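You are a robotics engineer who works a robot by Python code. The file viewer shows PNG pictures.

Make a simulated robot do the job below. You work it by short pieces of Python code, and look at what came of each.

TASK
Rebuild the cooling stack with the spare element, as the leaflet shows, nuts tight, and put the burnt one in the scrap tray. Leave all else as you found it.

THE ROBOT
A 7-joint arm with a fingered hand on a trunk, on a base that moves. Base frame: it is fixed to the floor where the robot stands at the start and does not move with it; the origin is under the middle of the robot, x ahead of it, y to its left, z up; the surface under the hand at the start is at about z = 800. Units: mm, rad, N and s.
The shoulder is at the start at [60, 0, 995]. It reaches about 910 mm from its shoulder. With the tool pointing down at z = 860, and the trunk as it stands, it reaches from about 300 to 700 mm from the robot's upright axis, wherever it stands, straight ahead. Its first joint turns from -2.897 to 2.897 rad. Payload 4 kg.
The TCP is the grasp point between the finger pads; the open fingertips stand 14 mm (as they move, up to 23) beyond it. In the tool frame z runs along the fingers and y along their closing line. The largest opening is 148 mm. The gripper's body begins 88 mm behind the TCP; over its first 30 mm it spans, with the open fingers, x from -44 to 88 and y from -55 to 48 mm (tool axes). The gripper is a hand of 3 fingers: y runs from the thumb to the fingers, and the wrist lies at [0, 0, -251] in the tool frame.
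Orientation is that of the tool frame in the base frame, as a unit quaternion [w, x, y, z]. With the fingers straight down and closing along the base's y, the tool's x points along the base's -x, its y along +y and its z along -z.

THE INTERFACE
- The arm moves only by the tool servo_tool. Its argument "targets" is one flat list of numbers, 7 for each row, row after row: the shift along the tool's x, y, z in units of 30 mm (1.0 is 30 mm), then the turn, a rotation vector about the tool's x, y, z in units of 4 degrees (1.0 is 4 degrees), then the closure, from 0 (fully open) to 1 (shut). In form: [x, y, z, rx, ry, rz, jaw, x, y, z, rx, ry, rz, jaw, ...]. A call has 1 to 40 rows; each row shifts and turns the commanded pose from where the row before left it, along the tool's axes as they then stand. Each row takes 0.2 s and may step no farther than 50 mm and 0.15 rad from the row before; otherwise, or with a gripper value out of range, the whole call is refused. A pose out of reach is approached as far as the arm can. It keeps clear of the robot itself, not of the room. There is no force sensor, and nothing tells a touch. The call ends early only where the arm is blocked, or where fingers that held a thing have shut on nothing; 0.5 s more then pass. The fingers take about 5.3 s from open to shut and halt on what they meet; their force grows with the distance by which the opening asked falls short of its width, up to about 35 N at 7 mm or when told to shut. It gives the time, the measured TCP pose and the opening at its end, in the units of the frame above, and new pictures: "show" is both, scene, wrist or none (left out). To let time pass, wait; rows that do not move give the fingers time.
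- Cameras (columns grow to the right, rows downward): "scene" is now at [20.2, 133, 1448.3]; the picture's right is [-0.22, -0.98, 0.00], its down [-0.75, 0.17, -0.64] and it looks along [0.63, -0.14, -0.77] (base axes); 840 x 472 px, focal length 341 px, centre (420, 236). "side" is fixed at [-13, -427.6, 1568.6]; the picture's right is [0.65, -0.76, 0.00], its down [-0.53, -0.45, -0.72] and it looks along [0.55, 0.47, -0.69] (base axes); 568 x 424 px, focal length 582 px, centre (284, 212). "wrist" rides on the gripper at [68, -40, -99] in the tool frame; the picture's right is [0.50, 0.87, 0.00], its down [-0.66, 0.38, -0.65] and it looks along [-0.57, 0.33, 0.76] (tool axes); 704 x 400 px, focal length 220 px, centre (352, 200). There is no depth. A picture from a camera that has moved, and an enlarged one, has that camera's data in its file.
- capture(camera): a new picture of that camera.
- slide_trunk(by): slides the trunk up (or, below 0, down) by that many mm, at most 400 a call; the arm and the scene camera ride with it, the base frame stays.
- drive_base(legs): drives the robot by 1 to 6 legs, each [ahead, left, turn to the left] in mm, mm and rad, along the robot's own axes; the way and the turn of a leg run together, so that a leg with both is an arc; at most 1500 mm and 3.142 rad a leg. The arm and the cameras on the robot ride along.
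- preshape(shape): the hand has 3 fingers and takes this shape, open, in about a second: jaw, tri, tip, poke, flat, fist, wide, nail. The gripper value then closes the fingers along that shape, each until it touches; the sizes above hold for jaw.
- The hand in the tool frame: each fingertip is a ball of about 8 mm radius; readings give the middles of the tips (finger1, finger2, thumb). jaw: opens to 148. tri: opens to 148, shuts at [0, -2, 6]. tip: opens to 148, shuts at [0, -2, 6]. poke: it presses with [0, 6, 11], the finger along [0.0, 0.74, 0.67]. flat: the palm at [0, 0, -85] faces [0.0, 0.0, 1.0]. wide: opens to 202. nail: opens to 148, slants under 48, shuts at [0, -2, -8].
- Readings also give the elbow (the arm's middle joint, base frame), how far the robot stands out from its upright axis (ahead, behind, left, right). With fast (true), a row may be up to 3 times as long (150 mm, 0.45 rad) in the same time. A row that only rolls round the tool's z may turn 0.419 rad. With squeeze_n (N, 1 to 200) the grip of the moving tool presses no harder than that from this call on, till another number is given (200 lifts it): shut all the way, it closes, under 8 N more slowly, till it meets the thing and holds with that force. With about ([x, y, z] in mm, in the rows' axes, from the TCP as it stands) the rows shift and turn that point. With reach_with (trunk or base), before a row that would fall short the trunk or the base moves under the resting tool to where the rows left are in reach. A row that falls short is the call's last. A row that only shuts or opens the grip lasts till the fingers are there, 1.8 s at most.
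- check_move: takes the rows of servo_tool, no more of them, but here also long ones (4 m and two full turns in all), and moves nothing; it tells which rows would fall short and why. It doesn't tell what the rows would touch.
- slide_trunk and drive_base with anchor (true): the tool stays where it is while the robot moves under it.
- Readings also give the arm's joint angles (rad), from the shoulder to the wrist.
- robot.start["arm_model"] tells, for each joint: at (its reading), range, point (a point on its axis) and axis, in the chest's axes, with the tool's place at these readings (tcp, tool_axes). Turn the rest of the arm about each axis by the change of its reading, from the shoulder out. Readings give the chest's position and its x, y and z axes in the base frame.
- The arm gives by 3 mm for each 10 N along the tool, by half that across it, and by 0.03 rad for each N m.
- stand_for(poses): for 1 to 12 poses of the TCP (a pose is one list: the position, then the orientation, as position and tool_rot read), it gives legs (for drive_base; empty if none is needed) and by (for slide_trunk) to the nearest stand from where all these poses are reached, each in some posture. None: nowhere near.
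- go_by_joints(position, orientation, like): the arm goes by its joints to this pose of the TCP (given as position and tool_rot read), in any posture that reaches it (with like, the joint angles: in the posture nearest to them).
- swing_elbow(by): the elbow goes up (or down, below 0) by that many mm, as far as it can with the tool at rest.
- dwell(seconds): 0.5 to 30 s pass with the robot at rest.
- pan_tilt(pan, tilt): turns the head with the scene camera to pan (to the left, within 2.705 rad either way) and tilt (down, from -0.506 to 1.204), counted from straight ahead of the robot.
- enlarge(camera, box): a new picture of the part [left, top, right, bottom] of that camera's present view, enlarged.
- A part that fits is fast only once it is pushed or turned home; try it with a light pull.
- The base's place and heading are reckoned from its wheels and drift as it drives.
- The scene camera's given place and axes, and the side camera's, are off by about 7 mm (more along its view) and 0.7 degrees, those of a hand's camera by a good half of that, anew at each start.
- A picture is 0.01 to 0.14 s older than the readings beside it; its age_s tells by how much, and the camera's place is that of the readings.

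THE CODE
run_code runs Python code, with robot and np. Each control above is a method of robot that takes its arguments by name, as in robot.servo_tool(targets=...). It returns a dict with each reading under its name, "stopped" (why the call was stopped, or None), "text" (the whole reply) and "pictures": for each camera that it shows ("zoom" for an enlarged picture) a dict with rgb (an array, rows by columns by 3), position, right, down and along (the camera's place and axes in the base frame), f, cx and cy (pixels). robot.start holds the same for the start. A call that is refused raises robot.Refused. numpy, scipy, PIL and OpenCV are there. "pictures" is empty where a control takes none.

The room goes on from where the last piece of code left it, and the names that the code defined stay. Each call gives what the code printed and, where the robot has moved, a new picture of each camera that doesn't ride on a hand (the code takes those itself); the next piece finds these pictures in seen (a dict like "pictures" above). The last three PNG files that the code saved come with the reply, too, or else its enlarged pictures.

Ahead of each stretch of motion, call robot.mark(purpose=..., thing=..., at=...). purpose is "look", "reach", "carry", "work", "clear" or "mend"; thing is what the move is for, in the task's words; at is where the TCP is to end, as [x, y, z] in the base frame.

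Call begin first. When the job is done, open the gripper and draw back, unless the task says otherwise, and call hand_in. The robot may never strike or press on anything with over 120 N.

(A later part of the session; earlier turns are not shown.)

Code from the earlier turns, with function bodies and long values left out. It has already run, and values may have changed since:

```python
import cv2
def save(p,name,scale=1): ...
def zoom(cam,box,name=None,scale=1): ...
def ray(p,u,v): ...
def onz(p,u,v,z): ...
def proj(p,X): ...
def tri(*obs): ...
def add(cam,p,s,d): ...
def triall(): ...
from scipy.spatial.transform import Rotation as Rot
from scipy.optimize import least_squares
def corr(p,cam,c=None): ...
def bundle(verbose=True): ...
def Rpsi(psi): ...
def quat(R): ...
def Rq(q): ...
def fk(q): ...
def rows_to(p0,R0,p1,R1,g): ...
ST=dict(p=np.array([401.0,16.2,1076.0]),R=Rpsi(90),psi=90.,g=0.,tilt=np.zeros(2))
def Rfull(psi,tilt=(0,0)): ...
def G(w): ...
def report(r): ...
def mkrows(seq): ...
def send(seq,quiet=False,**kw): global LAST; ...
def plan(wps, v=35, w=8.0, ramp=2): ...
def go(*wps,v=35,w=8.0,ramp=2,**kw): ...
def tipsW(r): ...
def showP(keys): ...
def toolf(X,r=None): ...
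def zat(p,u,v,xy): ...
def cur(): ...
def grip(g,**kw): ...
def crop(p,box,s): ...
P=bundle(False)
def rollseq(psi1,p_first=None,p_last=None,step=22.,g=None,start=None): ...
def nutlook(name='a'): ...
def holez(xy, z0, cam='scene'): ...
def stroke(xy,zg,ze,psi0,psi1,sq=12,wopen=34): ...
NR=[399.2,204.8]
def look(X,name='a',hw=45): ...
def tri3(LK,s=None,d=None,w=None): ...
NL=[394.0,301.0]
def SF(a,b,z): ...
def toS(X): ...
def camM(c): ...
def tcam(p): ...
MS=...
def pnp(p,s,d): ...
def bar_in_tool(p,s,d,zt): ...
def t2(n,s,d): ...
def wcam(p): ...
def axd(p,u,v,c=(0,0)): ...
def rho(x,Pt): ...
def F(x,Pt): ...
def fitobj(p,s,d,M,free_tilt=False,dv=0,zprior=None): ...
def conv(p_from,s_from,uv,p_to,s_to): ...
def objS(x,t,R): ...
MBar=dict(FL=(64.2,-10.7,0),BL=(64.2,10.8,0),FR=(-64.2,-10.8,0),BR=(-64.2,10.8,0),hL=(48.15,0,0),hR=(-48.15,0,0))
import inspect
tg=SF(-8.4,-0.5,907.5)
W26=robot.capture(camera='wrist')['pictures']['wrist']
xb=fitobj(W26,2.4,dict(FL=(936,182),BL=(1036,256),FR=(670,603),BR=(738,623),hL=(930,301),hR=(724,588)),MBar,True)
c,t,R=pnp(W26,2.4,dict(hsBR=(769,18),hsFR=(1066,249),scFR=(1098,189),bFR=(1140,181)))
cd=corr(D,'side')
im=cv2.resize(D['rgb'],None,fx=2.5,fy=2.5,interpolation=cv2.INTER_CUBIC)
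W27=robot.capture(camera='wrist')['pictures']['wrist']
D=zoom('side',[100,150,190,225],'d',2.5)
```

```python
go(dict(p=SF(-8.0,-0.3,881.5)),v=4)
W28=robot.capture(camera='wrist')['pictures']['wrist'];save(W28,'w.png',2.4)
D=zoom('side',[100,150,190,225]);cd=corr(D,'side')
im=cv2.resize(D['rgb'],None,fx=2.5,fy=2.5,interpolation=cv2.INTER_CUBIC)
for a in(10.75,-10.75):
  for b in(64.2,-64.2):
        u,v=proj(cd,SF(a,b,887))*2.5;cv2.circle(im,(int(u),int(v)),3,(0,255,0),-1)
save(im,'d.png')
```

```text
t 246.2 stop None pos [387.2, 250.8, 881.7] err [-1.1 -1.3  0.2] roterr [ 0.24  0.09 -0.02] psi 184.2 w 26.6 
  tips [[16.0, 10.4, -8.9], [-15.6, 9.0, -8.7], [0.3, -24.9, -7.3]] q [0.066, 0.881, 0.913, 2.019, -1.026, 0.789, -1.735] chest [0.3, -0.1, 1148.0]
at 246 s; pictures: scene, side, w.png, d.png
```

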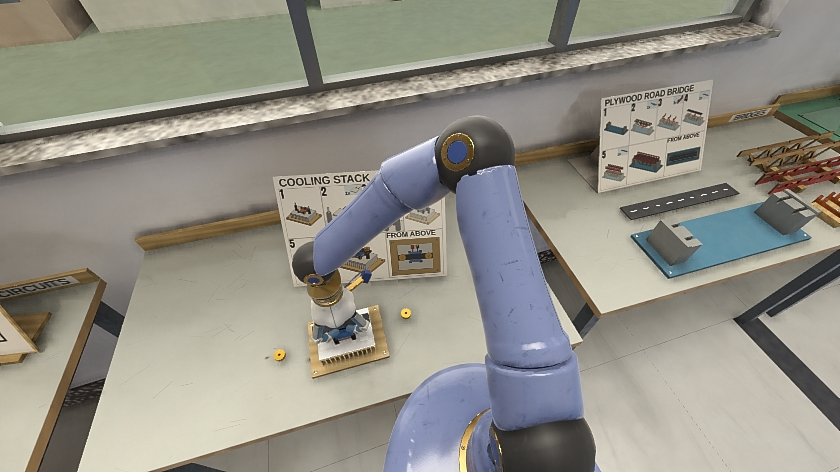

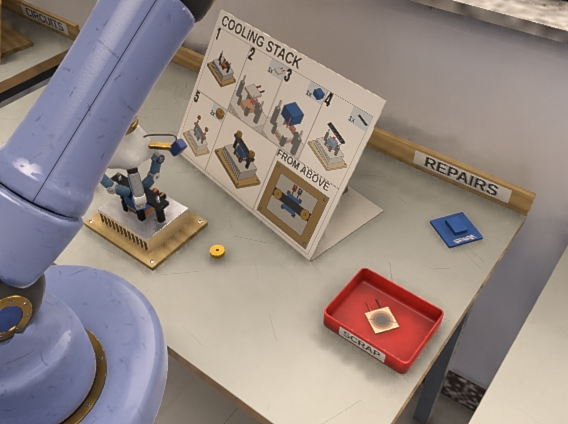

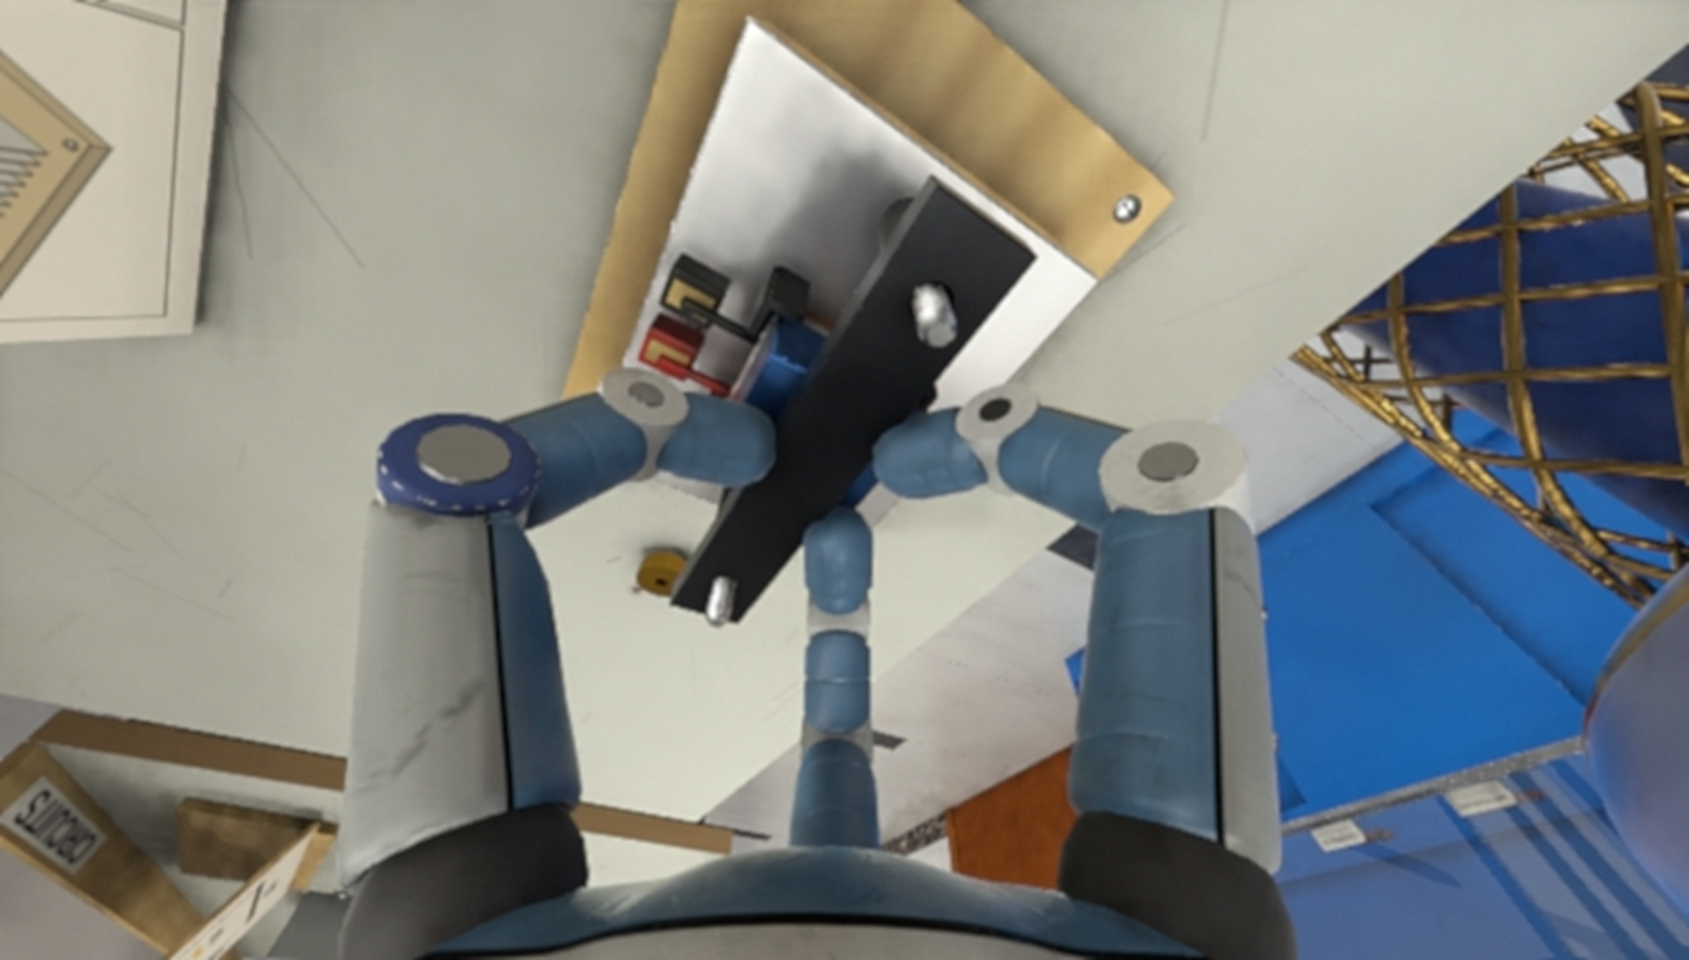

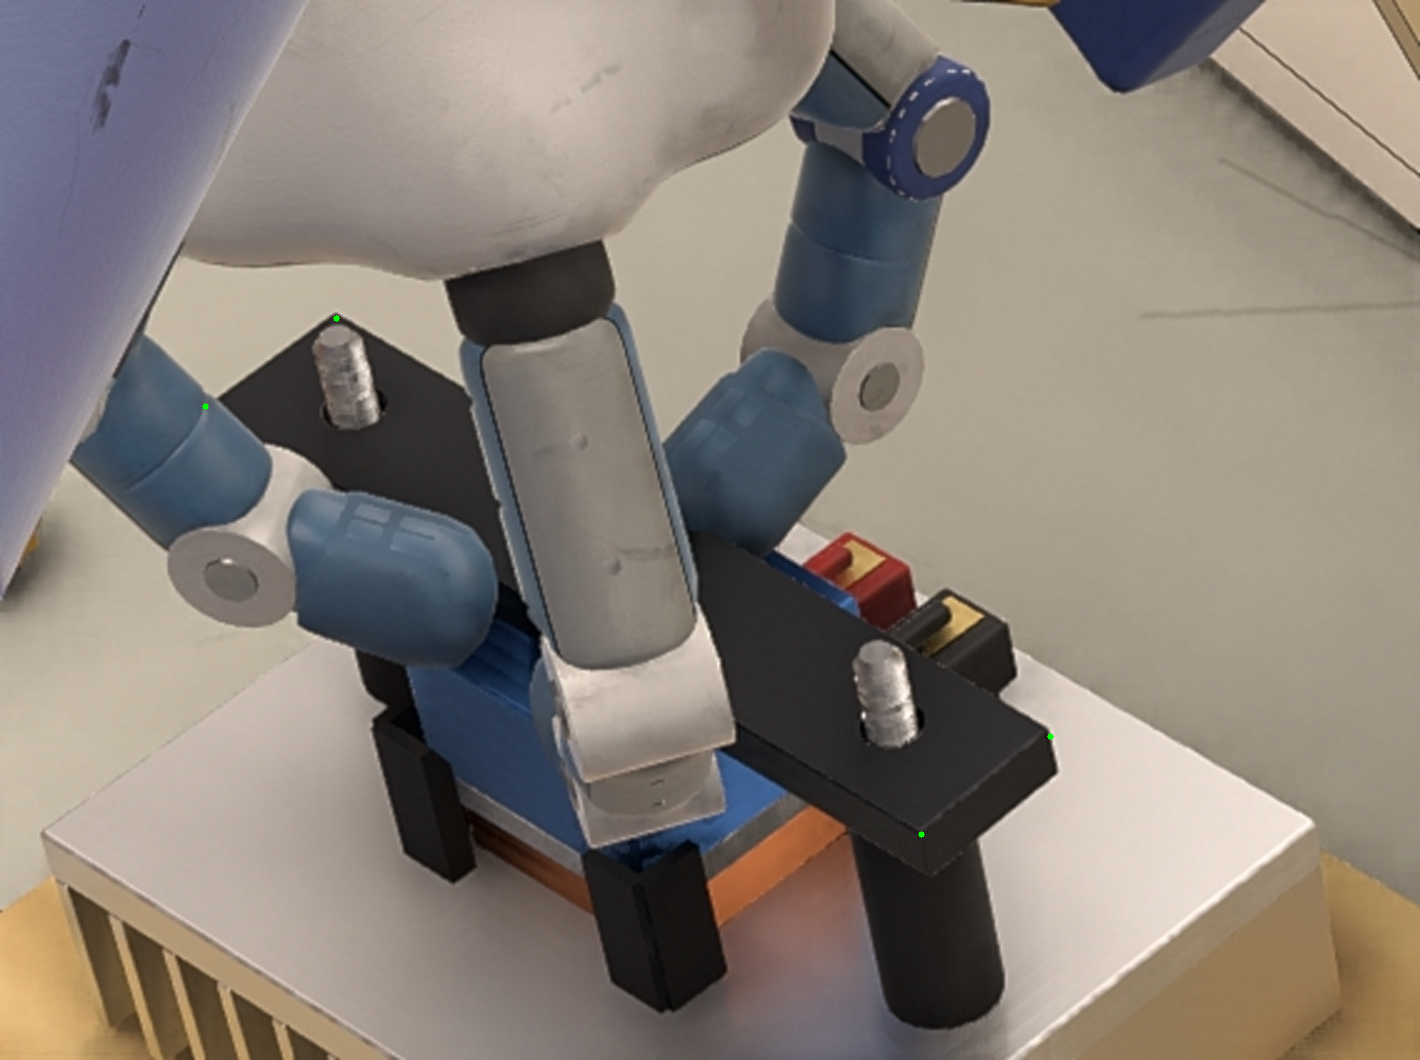

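```python
s=cur();s[2]-=0.6;s2=s.copy();s2[6]=G(43)
send([s])
robot.mark(purpose='clear',thing='clamp bar',at=[420.,130.,945.])
send([s2])
go(dict(p=SF(-6.5,-0.3,900),v=8),dict(p=SF(-4,-12,940),v=20),dict(p=[420,130,945]),v=30)
print(list(P.keys()),P['nutR'],P['nutL'])
D=zoom('side',[100,150,190,225]);cd=corr(D,'side')
im=cv2.resize(D['rgb'],None,fx=2.5,fy=2.5,interpolation=cv2.INTER_CUBIC)
for a in(10.75,-10.75):
  for b in(64.2,-64.2):
        u,v=proj(cd,SF(a,b,887))*2.5;cv2.circle(im,(int(u),int(v)),3,(0,255,0),-1)
save(im,'d.png')
S1=zoom('scene',[265,290,425,380],'s',2)
```

```text
t 246.6 stop None pos [387.3, 250.8, 881.7] err [-1.  -1.3  0.8] roterr [ 0.24  0.09 -0.02] psi 184.2 w 26.6 
  tips [[16.0, 10.4, -8.9], [-15.6, 9.0, -8.7], [0.3, -24.9, -7.3]] q [0.066, 0.881, 0.913, 2.019, -1.028, 0.789, -1.733] chest [0.3, -0.1, 1148.1]
t 247.9 stop None pos [387.3, 250.8, 881.6] err [-1.  -1.3  0.7] roterr [ 0.24  0.09 -0.02] psi 184.2 w 41.2 
  tips [[25.6, 15.2, -8.0], [-25.5, 14.1, -9.4], [0.1, -29.6, -8.5]] q [0.066, 0.881, 0.911, 2.019, -1.028, 0.789, -1.733] chest [0.3, -0.1, 1148.0]
t 250.6 stop None pos [419.1, 127.7, 943.9] err [-0.9 -2.3 -1.1] roterr [ 0.4  0.1 -0.1] psi 184.2 w 41.8 
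  tips [[25.6, 15.2, -8.0], [-25.5, 14.1, -9.4], [0.1, -29.6, -8.5]] q [0.534, 0.726, 1.093, 2.129, -0.892, 0.852, -2.101] chest [0.2, -0.2, 1148.0]
['nutL', 'nutR', 'scFL', 'scFR', 'scBR', 'hsFL', 'hsFR', 'hsBR', 'bFL', 'bFR', 'bBR', 'blkFL', 'blkFR', 'barFL', 'barFR', 'barBR', 'hsBL', 'eRL', 'eBL', 'eRF', 'leadR', 'leadB', 'hRL', 'hRF', 'hBL', 'lfBR', 'lfBL', 'aScBL', 'aScTL', 'aNutL', 'aNutR', 'p3', 'p6', 'ws1', 'aScTR', 'aScBR', 'thPin', 'f1PinM', 'thPinM', 'f1Pin', 'thPin2', 'thPinM2', 't5th', 't5f1', 't5f2'] [398.729 204.669 901.304] [393.571 300.871 901.285]
at 251 s; pictures: scene, side, d.png, s.png
```

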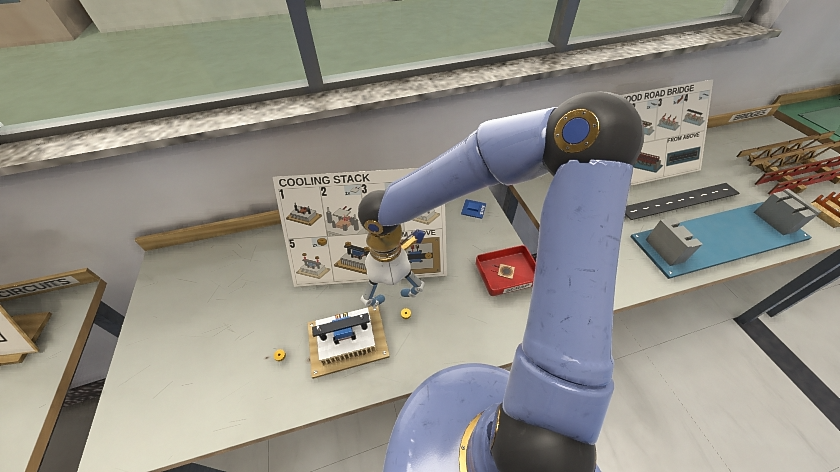

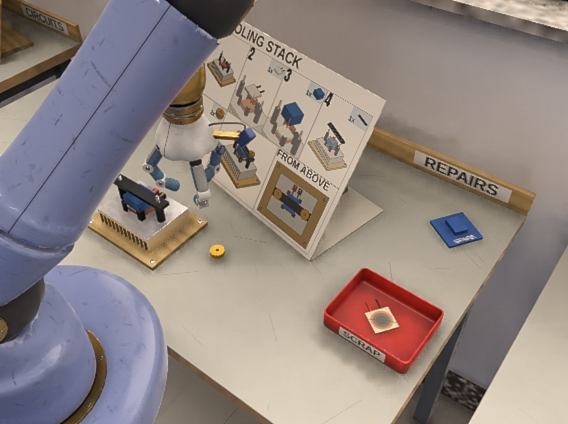

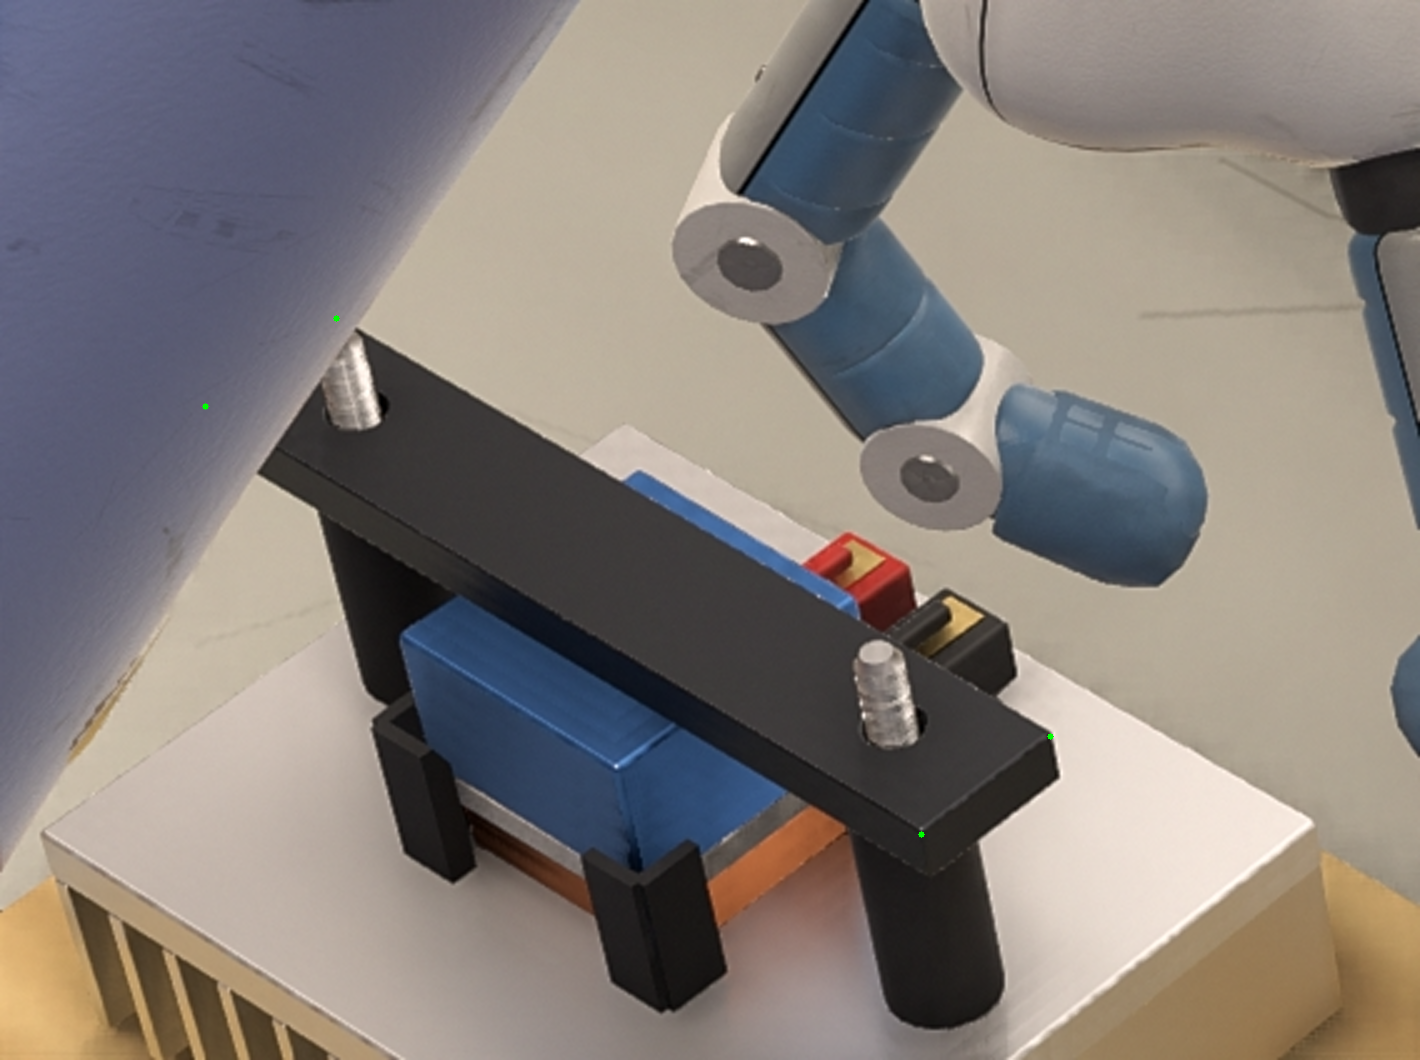

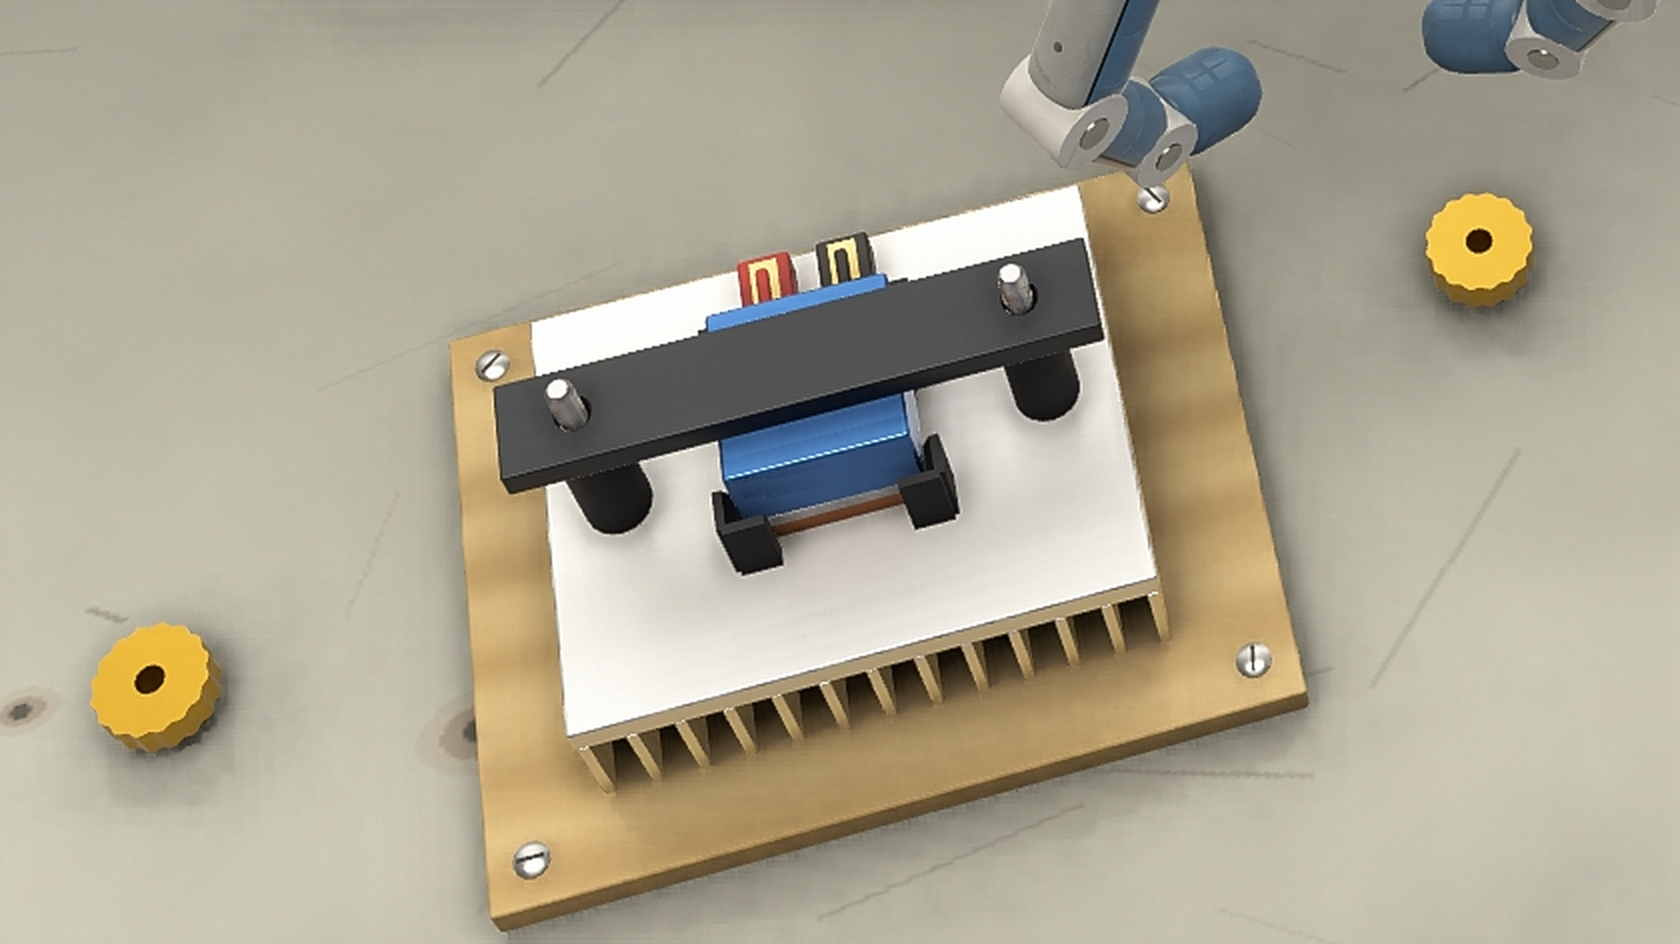

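```python
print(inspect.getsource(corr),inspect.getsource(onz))
d=dict(studL=(560,390),studR=(1012,273),scFL=(531,858),scFR=(1253,659),scBL=(492,364),scBR=(1153,197),hsFL=(568,738),hsFR=(1155,576),hsBL=(531,322),hsBR=(1078,185),bFL=(492,919),bFR=(1305,691))
X=np.array([SF(*MS[k]) for k in d]);uv=np.array(list(d.values()))/2;c0=corr(S1,'scene')
print((proj(c0,X)-uv).round(1).T)
f=lambda x:np.r_[(proj(corr(c0,None,x),X)-uv).ravel()/.5,x[:3]/3,x[3:]/.002]
o=least_squares(f,np.zeros(6));XS2=o.x;print(o.x,np.abs(o.fun[:-6]).max());c=corr(c0,None,XS2)
TR=onz(c,1479/2,240/2,813.3);TL=onz(c,149.5/2,679/2,813.3);print(TR,TL)
def chk(seq):
    out=[]
    return robot.check_move(targets=mkrows(seq))['text']
def row(p,psi,g=1): return np.r_[p,psi,0,0,g]
for xy,a,b in((NR,210,-130),(NR,225,-140),(NL,221,-119),(NL,235,-130)):
    seq=[row([xy[0],xy[1],940],184)]+[row([xy[0],xy[1],906],ps) for ps in np.r_[200,np.linspace(a,b,18)]]
    print(xy,a,b,chk(seq))
print([j['range'] for j in robot.start['arm_model']['joints']] if 'joints' in robot.start['arm_model'] else robot.start['arm_model'])
```

```text
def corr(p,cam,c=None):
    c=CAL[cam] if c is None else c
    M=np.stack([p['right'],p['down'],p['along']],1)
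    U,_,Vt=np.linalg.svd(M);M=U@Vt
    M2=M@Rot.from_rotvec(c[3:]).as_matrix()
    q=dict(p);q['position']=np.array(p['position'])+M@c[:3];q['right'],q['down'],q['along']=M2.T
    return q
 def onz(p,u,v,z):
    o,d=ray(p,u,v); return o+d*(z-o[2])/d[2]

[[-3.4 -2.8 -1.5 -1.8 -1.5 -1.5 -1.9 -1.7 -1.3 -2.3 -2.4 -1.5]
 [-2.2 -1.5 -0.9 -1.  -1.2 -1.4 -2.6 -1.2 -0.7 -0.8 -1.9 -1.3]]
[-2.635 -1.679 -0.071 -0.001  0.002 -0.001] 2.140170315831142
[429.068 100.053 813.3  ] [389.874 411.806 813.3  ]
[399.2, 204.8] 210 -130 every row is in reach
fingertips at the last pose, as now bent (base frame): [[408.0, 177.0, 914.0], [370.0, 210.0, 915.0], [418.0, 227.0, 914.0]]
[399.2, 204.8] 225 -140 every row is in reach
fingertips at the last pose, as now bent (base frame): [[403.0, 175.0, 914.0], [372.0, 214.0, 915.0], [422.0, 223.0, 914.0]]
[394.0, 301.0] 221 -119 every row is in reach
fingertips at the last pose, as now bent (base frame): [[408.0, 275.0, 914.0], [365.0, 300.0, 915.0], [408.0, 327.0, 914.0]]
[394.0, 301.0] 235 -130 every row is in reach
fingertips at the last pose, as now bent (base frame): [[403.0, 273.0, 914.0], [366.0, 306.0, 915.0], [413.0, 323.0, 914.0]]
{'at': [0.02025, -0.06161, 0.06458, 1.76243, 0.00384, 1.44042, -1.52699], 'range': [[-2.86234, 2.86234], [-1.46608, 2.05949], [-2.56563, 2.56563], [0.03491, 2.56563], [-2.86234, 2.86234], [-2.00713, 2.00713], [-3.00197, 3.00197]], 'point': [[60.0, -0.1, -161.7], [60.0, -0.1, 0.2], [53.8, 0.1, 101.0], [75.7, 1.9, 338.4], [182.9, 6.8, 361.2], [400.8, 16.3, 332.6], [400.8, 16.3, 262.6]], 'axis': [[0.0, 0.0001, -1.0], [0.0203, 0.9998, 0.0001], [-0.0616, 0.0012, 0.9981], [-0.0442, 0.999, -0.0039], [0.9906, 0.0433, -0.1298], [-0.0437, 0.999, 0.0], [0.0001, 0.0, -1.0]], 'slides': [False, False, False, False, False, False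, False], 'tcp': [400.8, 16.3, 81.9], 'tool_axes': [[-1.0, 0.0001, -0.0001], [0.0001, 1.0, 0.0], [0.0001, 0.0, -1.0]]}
at 251 s; pictures: scene, side
```

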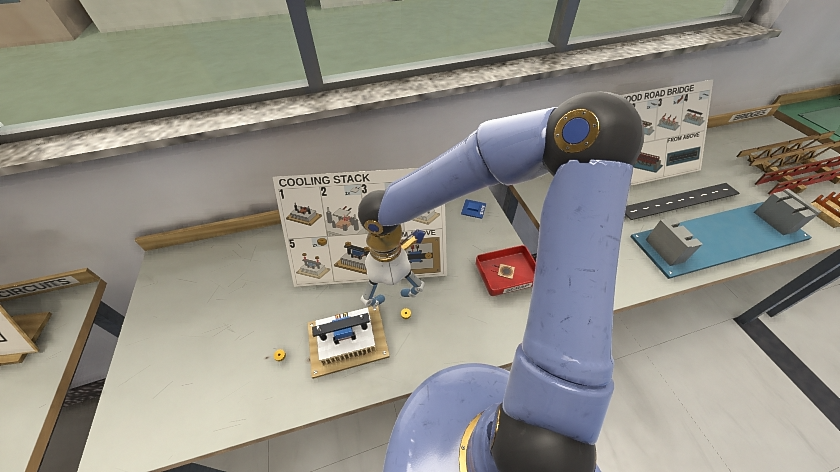

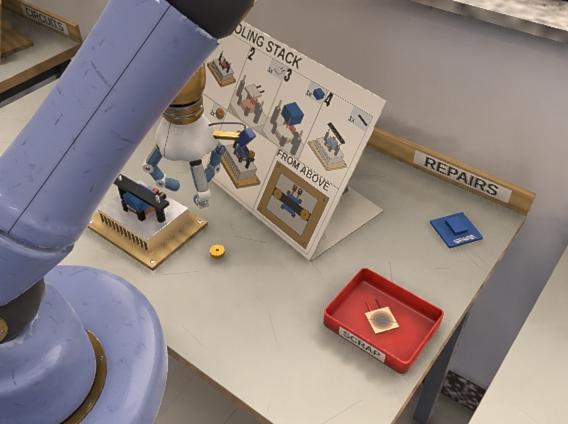

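```python
robot.mark(purpose='reach',thing='right nut',at=[429.3,100.1,816.])
r=robot.preshape(shape='jaw');ST['g']=0;print(r['stopped'],r['fingertips'])
go(dict(p=[428,103,900],psi=195,g=G(85)),dict(p=[429.4,100.2,840],psi=205,g=G(40)),v=20)
LK=look([429.2,100.1,815],'a',40)
```

```text
None [[69.3, 39.7, 6.1], [-69.5, 39.6, 5.9], [0.2, -80.9, 5.5]]
t 256.4 stop None pos [429.8, 100.0, 838.8] err [ 0.4 -0.2 -1.2] roterr [ 0.03  0.25 -0.25] psi 205.0 w 39.4 
  tips [[22.2, 12.8, 5.0], [-21.2, 13.3, 5.1], [-0.1, -26.6, 4.8]] q [0.471, 0.965, 0.883, 2.115, -1.236, 0.737, -2.306] chest [-0.4, 0.4, 1149.4]
at 256 s; pictures: scene, side, a.png
```

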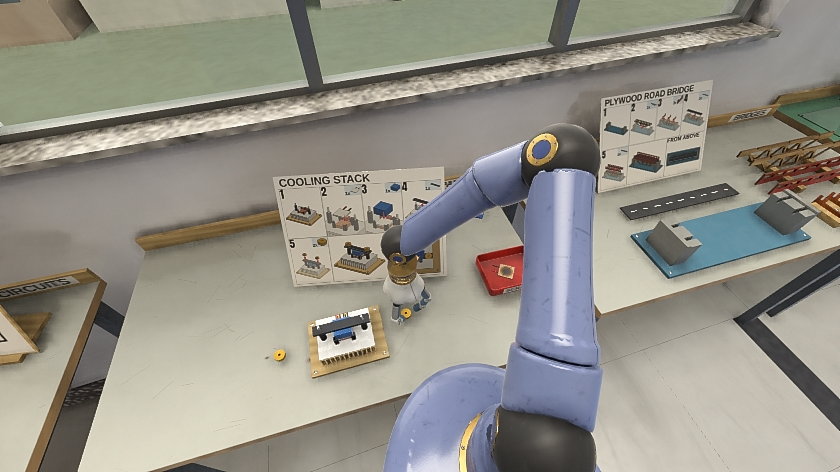

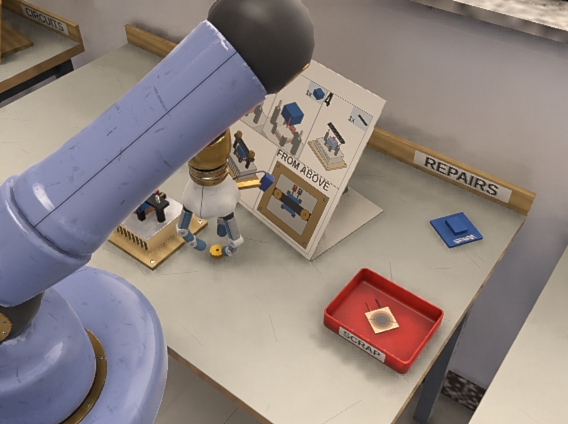

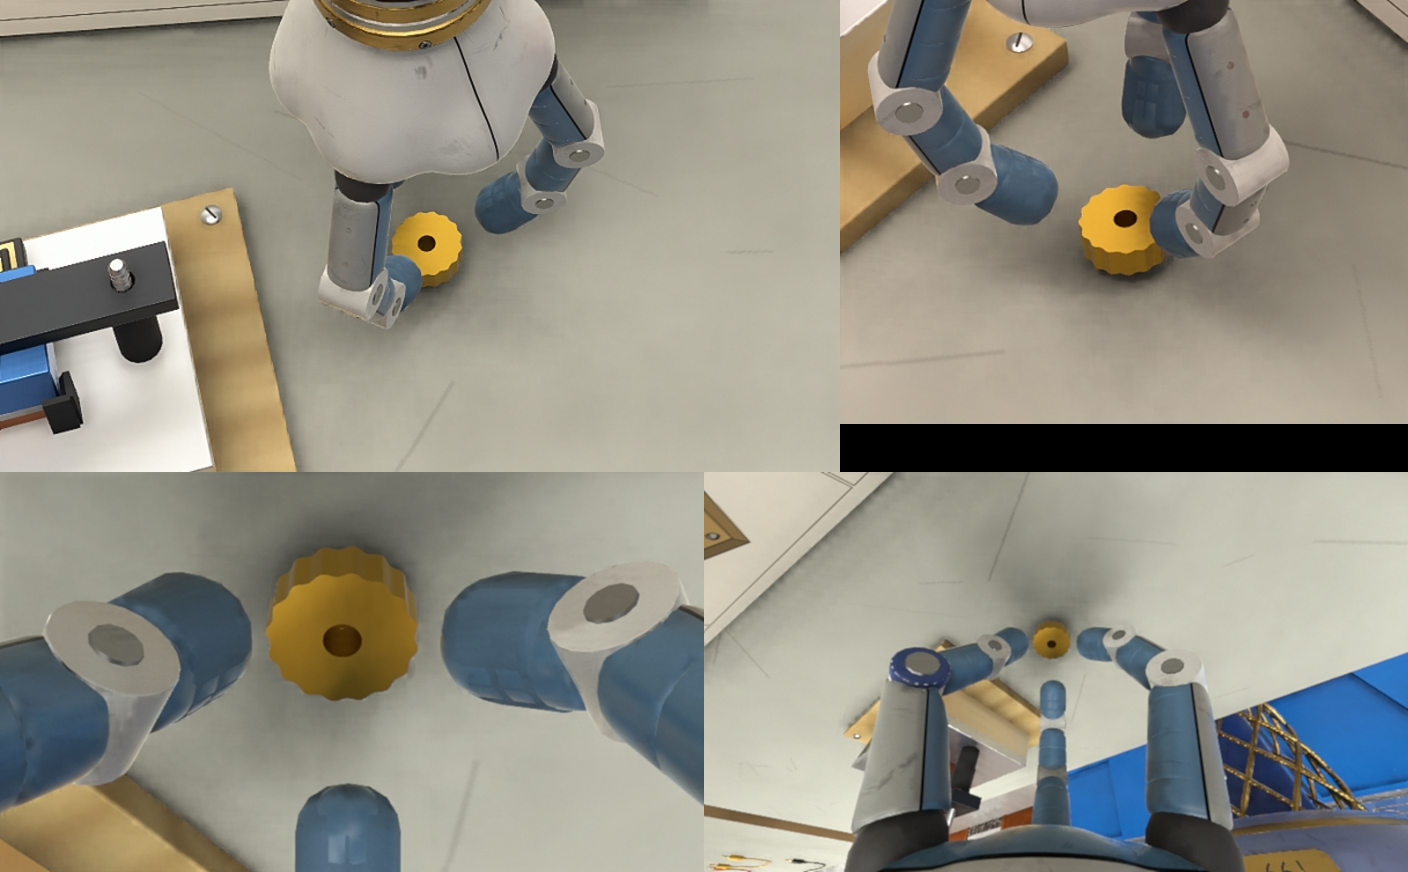

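```python
def nut_t(p,u,v,z):
    return onz(tcam(p),u,v-472,z)
print('ref',nut_t(LK[2],352,725.5,2.3))
for z in(25,26,27): 
    n=nut_t(LK[2],342,640.5,z);print(z,n,ST['p']+ST['R']@n)
# diameter check
for z in(25,26,27): print(z,np.linalg.norm(nut_t(LK[2],266,632,z)-nut_t(LK[2],418,647,z)))
```

```text
ref [0.426 0.24  2.3  ]
25 [-0.347 -1.52  25.   ] [430.631 101.156 815.   ]
26 [-0.931 -1.213 26.   ] [430.106 101.557 814.   ]
27 [-1.515 -0.907 27.   ] [429.582 101.957 813.   ]
25 25.909227018400856
26 26.115705790198206
27 26.32218456199556
at 256 s; pictures: none, as the robot has not moved
```

```python
go(dict(p=[430.0,101.4,817.0]),v=7)
LK=look([429.2,100.1,815],'a',40)
```

```text
t 257.9 stop None pos [429.0, 101.4, 815.5] err [-1.   0.  -1.5] roterr [ 0.03  0.25 -0.25] psi 205.0 w 40.1 
  tips [[24.3, 14.1, 6.7], [-24.6, 14.0, 5.9], [-0.4, -28.4, 5.4]] q [0.431, 1.011, 0.829, 2.098, -1.295, 0.705, -2.26] chest [-0.3, 0.4, 1149.4]
at 258 s; pictures: scene, side, a.png
```

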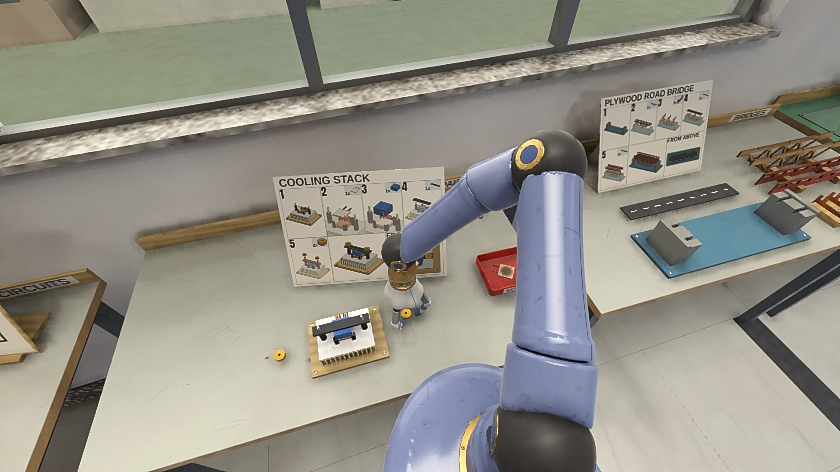

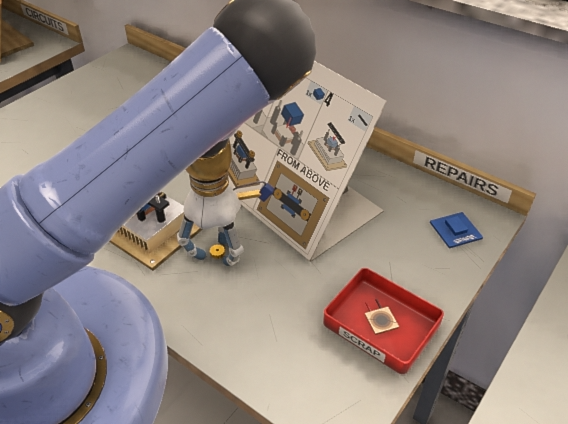

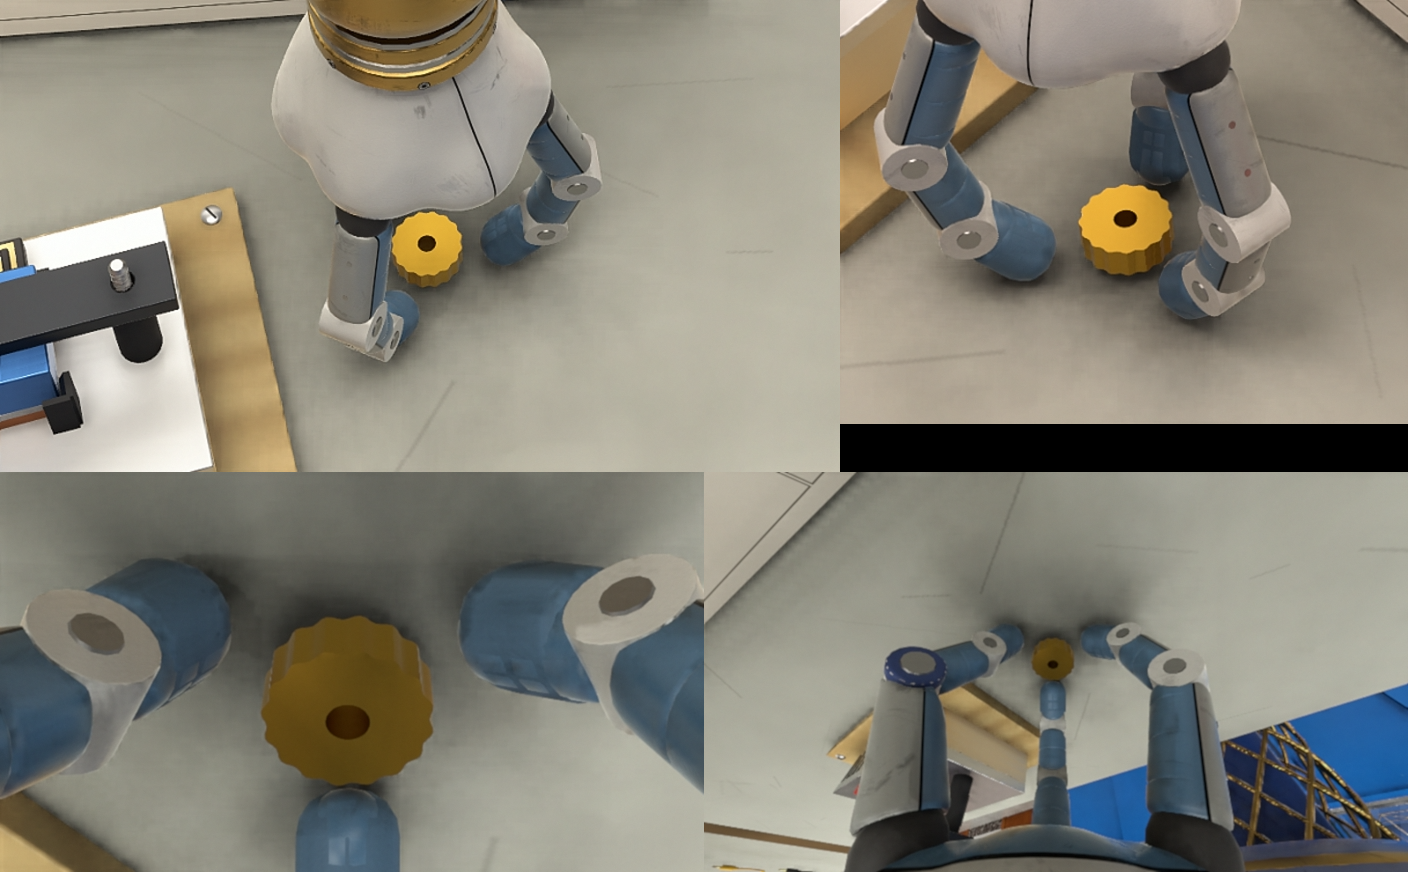

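```python
r=grip(1,squeeze_n=8)
LK=look([429.2,100.1,815],'a',40)
```

```text
t 259.4 stop None pos [429.1, 101.5, 815.6] err [-0.9  0.1 -1.4] roterr [ 0.03  0.25 -0.25] psi 205.0 w 20.3 
  tips [[17.0, 9.3, 6.1], [-16.2, 8.4, 6.1], [-0.1, -18.1, 6.4]] q [0.431, 1.011, 0.829, 2.098, -1.295, 0.703, -2.26] chest [-0.4, 0.4, 1149.3]
at 259 s; pictures: scene, side, a.png
```

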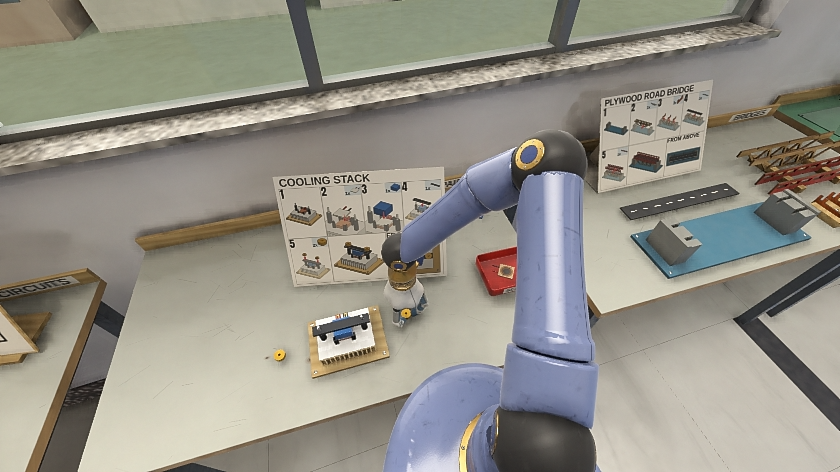

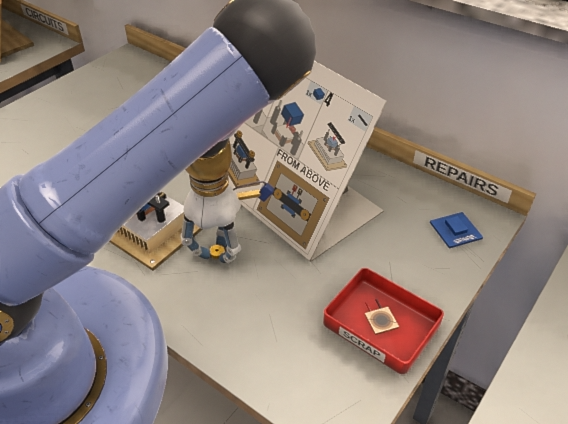

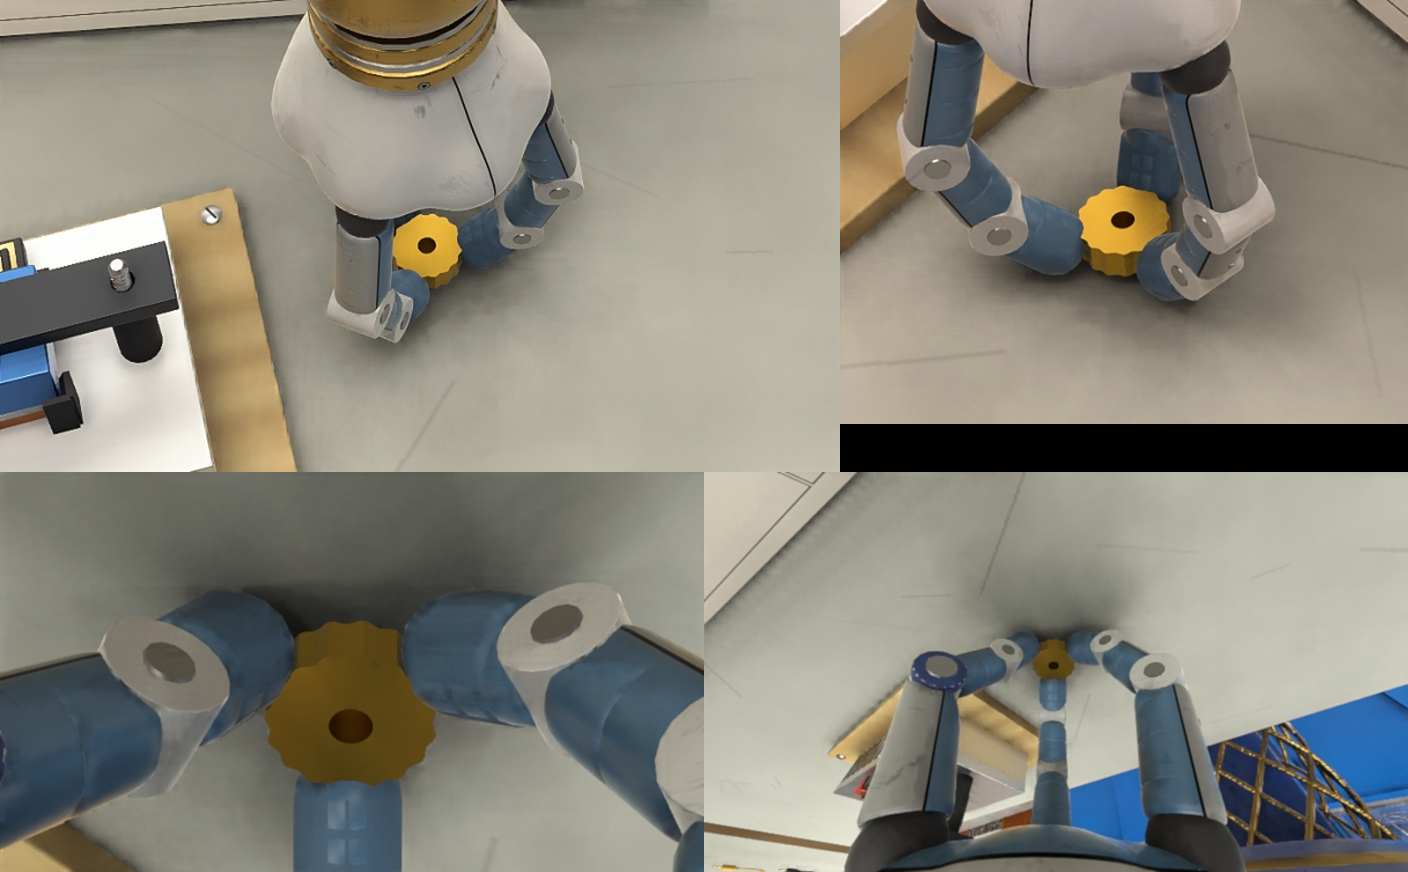

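```python
robot.mark(purpose='carry',thing='right nut',at=[NR[0],NR[1],908.])
go(dict(p=[429.5,102,850],v=12),dict(p=[418,135,925],psi=228),dict(p=[NR[0],NR[1]-2,934],psi=243),dict(p=[NR[0],NR[1],921],v=10),v=25,squeeze_n=12)
LK=look([NR[0],NR[1],905],'a',36)
W30=robot.capture(camera='wrist')['pictures']['wrist'];save(W30,'w.png',2.4)
```

```text
t 262.3 stop None pos [399.7, 204.0, 919.9] err [ 0.5 -0.8 -1.1] roterr [ 0.36  0.03 -0.29] psi 243.0 w 22.0 
  tips [[14.5, 8.8, 5.4], [-16.5, 8.6, 5.1], [-0.2, -17.9, 5.4]] q [0.361, 0.927, 1.173, 2.086, -1.103, 0.963, -2.796] chest [-0.4, 0.5, 1149.3]
at 262 s; pictures: scene, side, a.png, w.png
```

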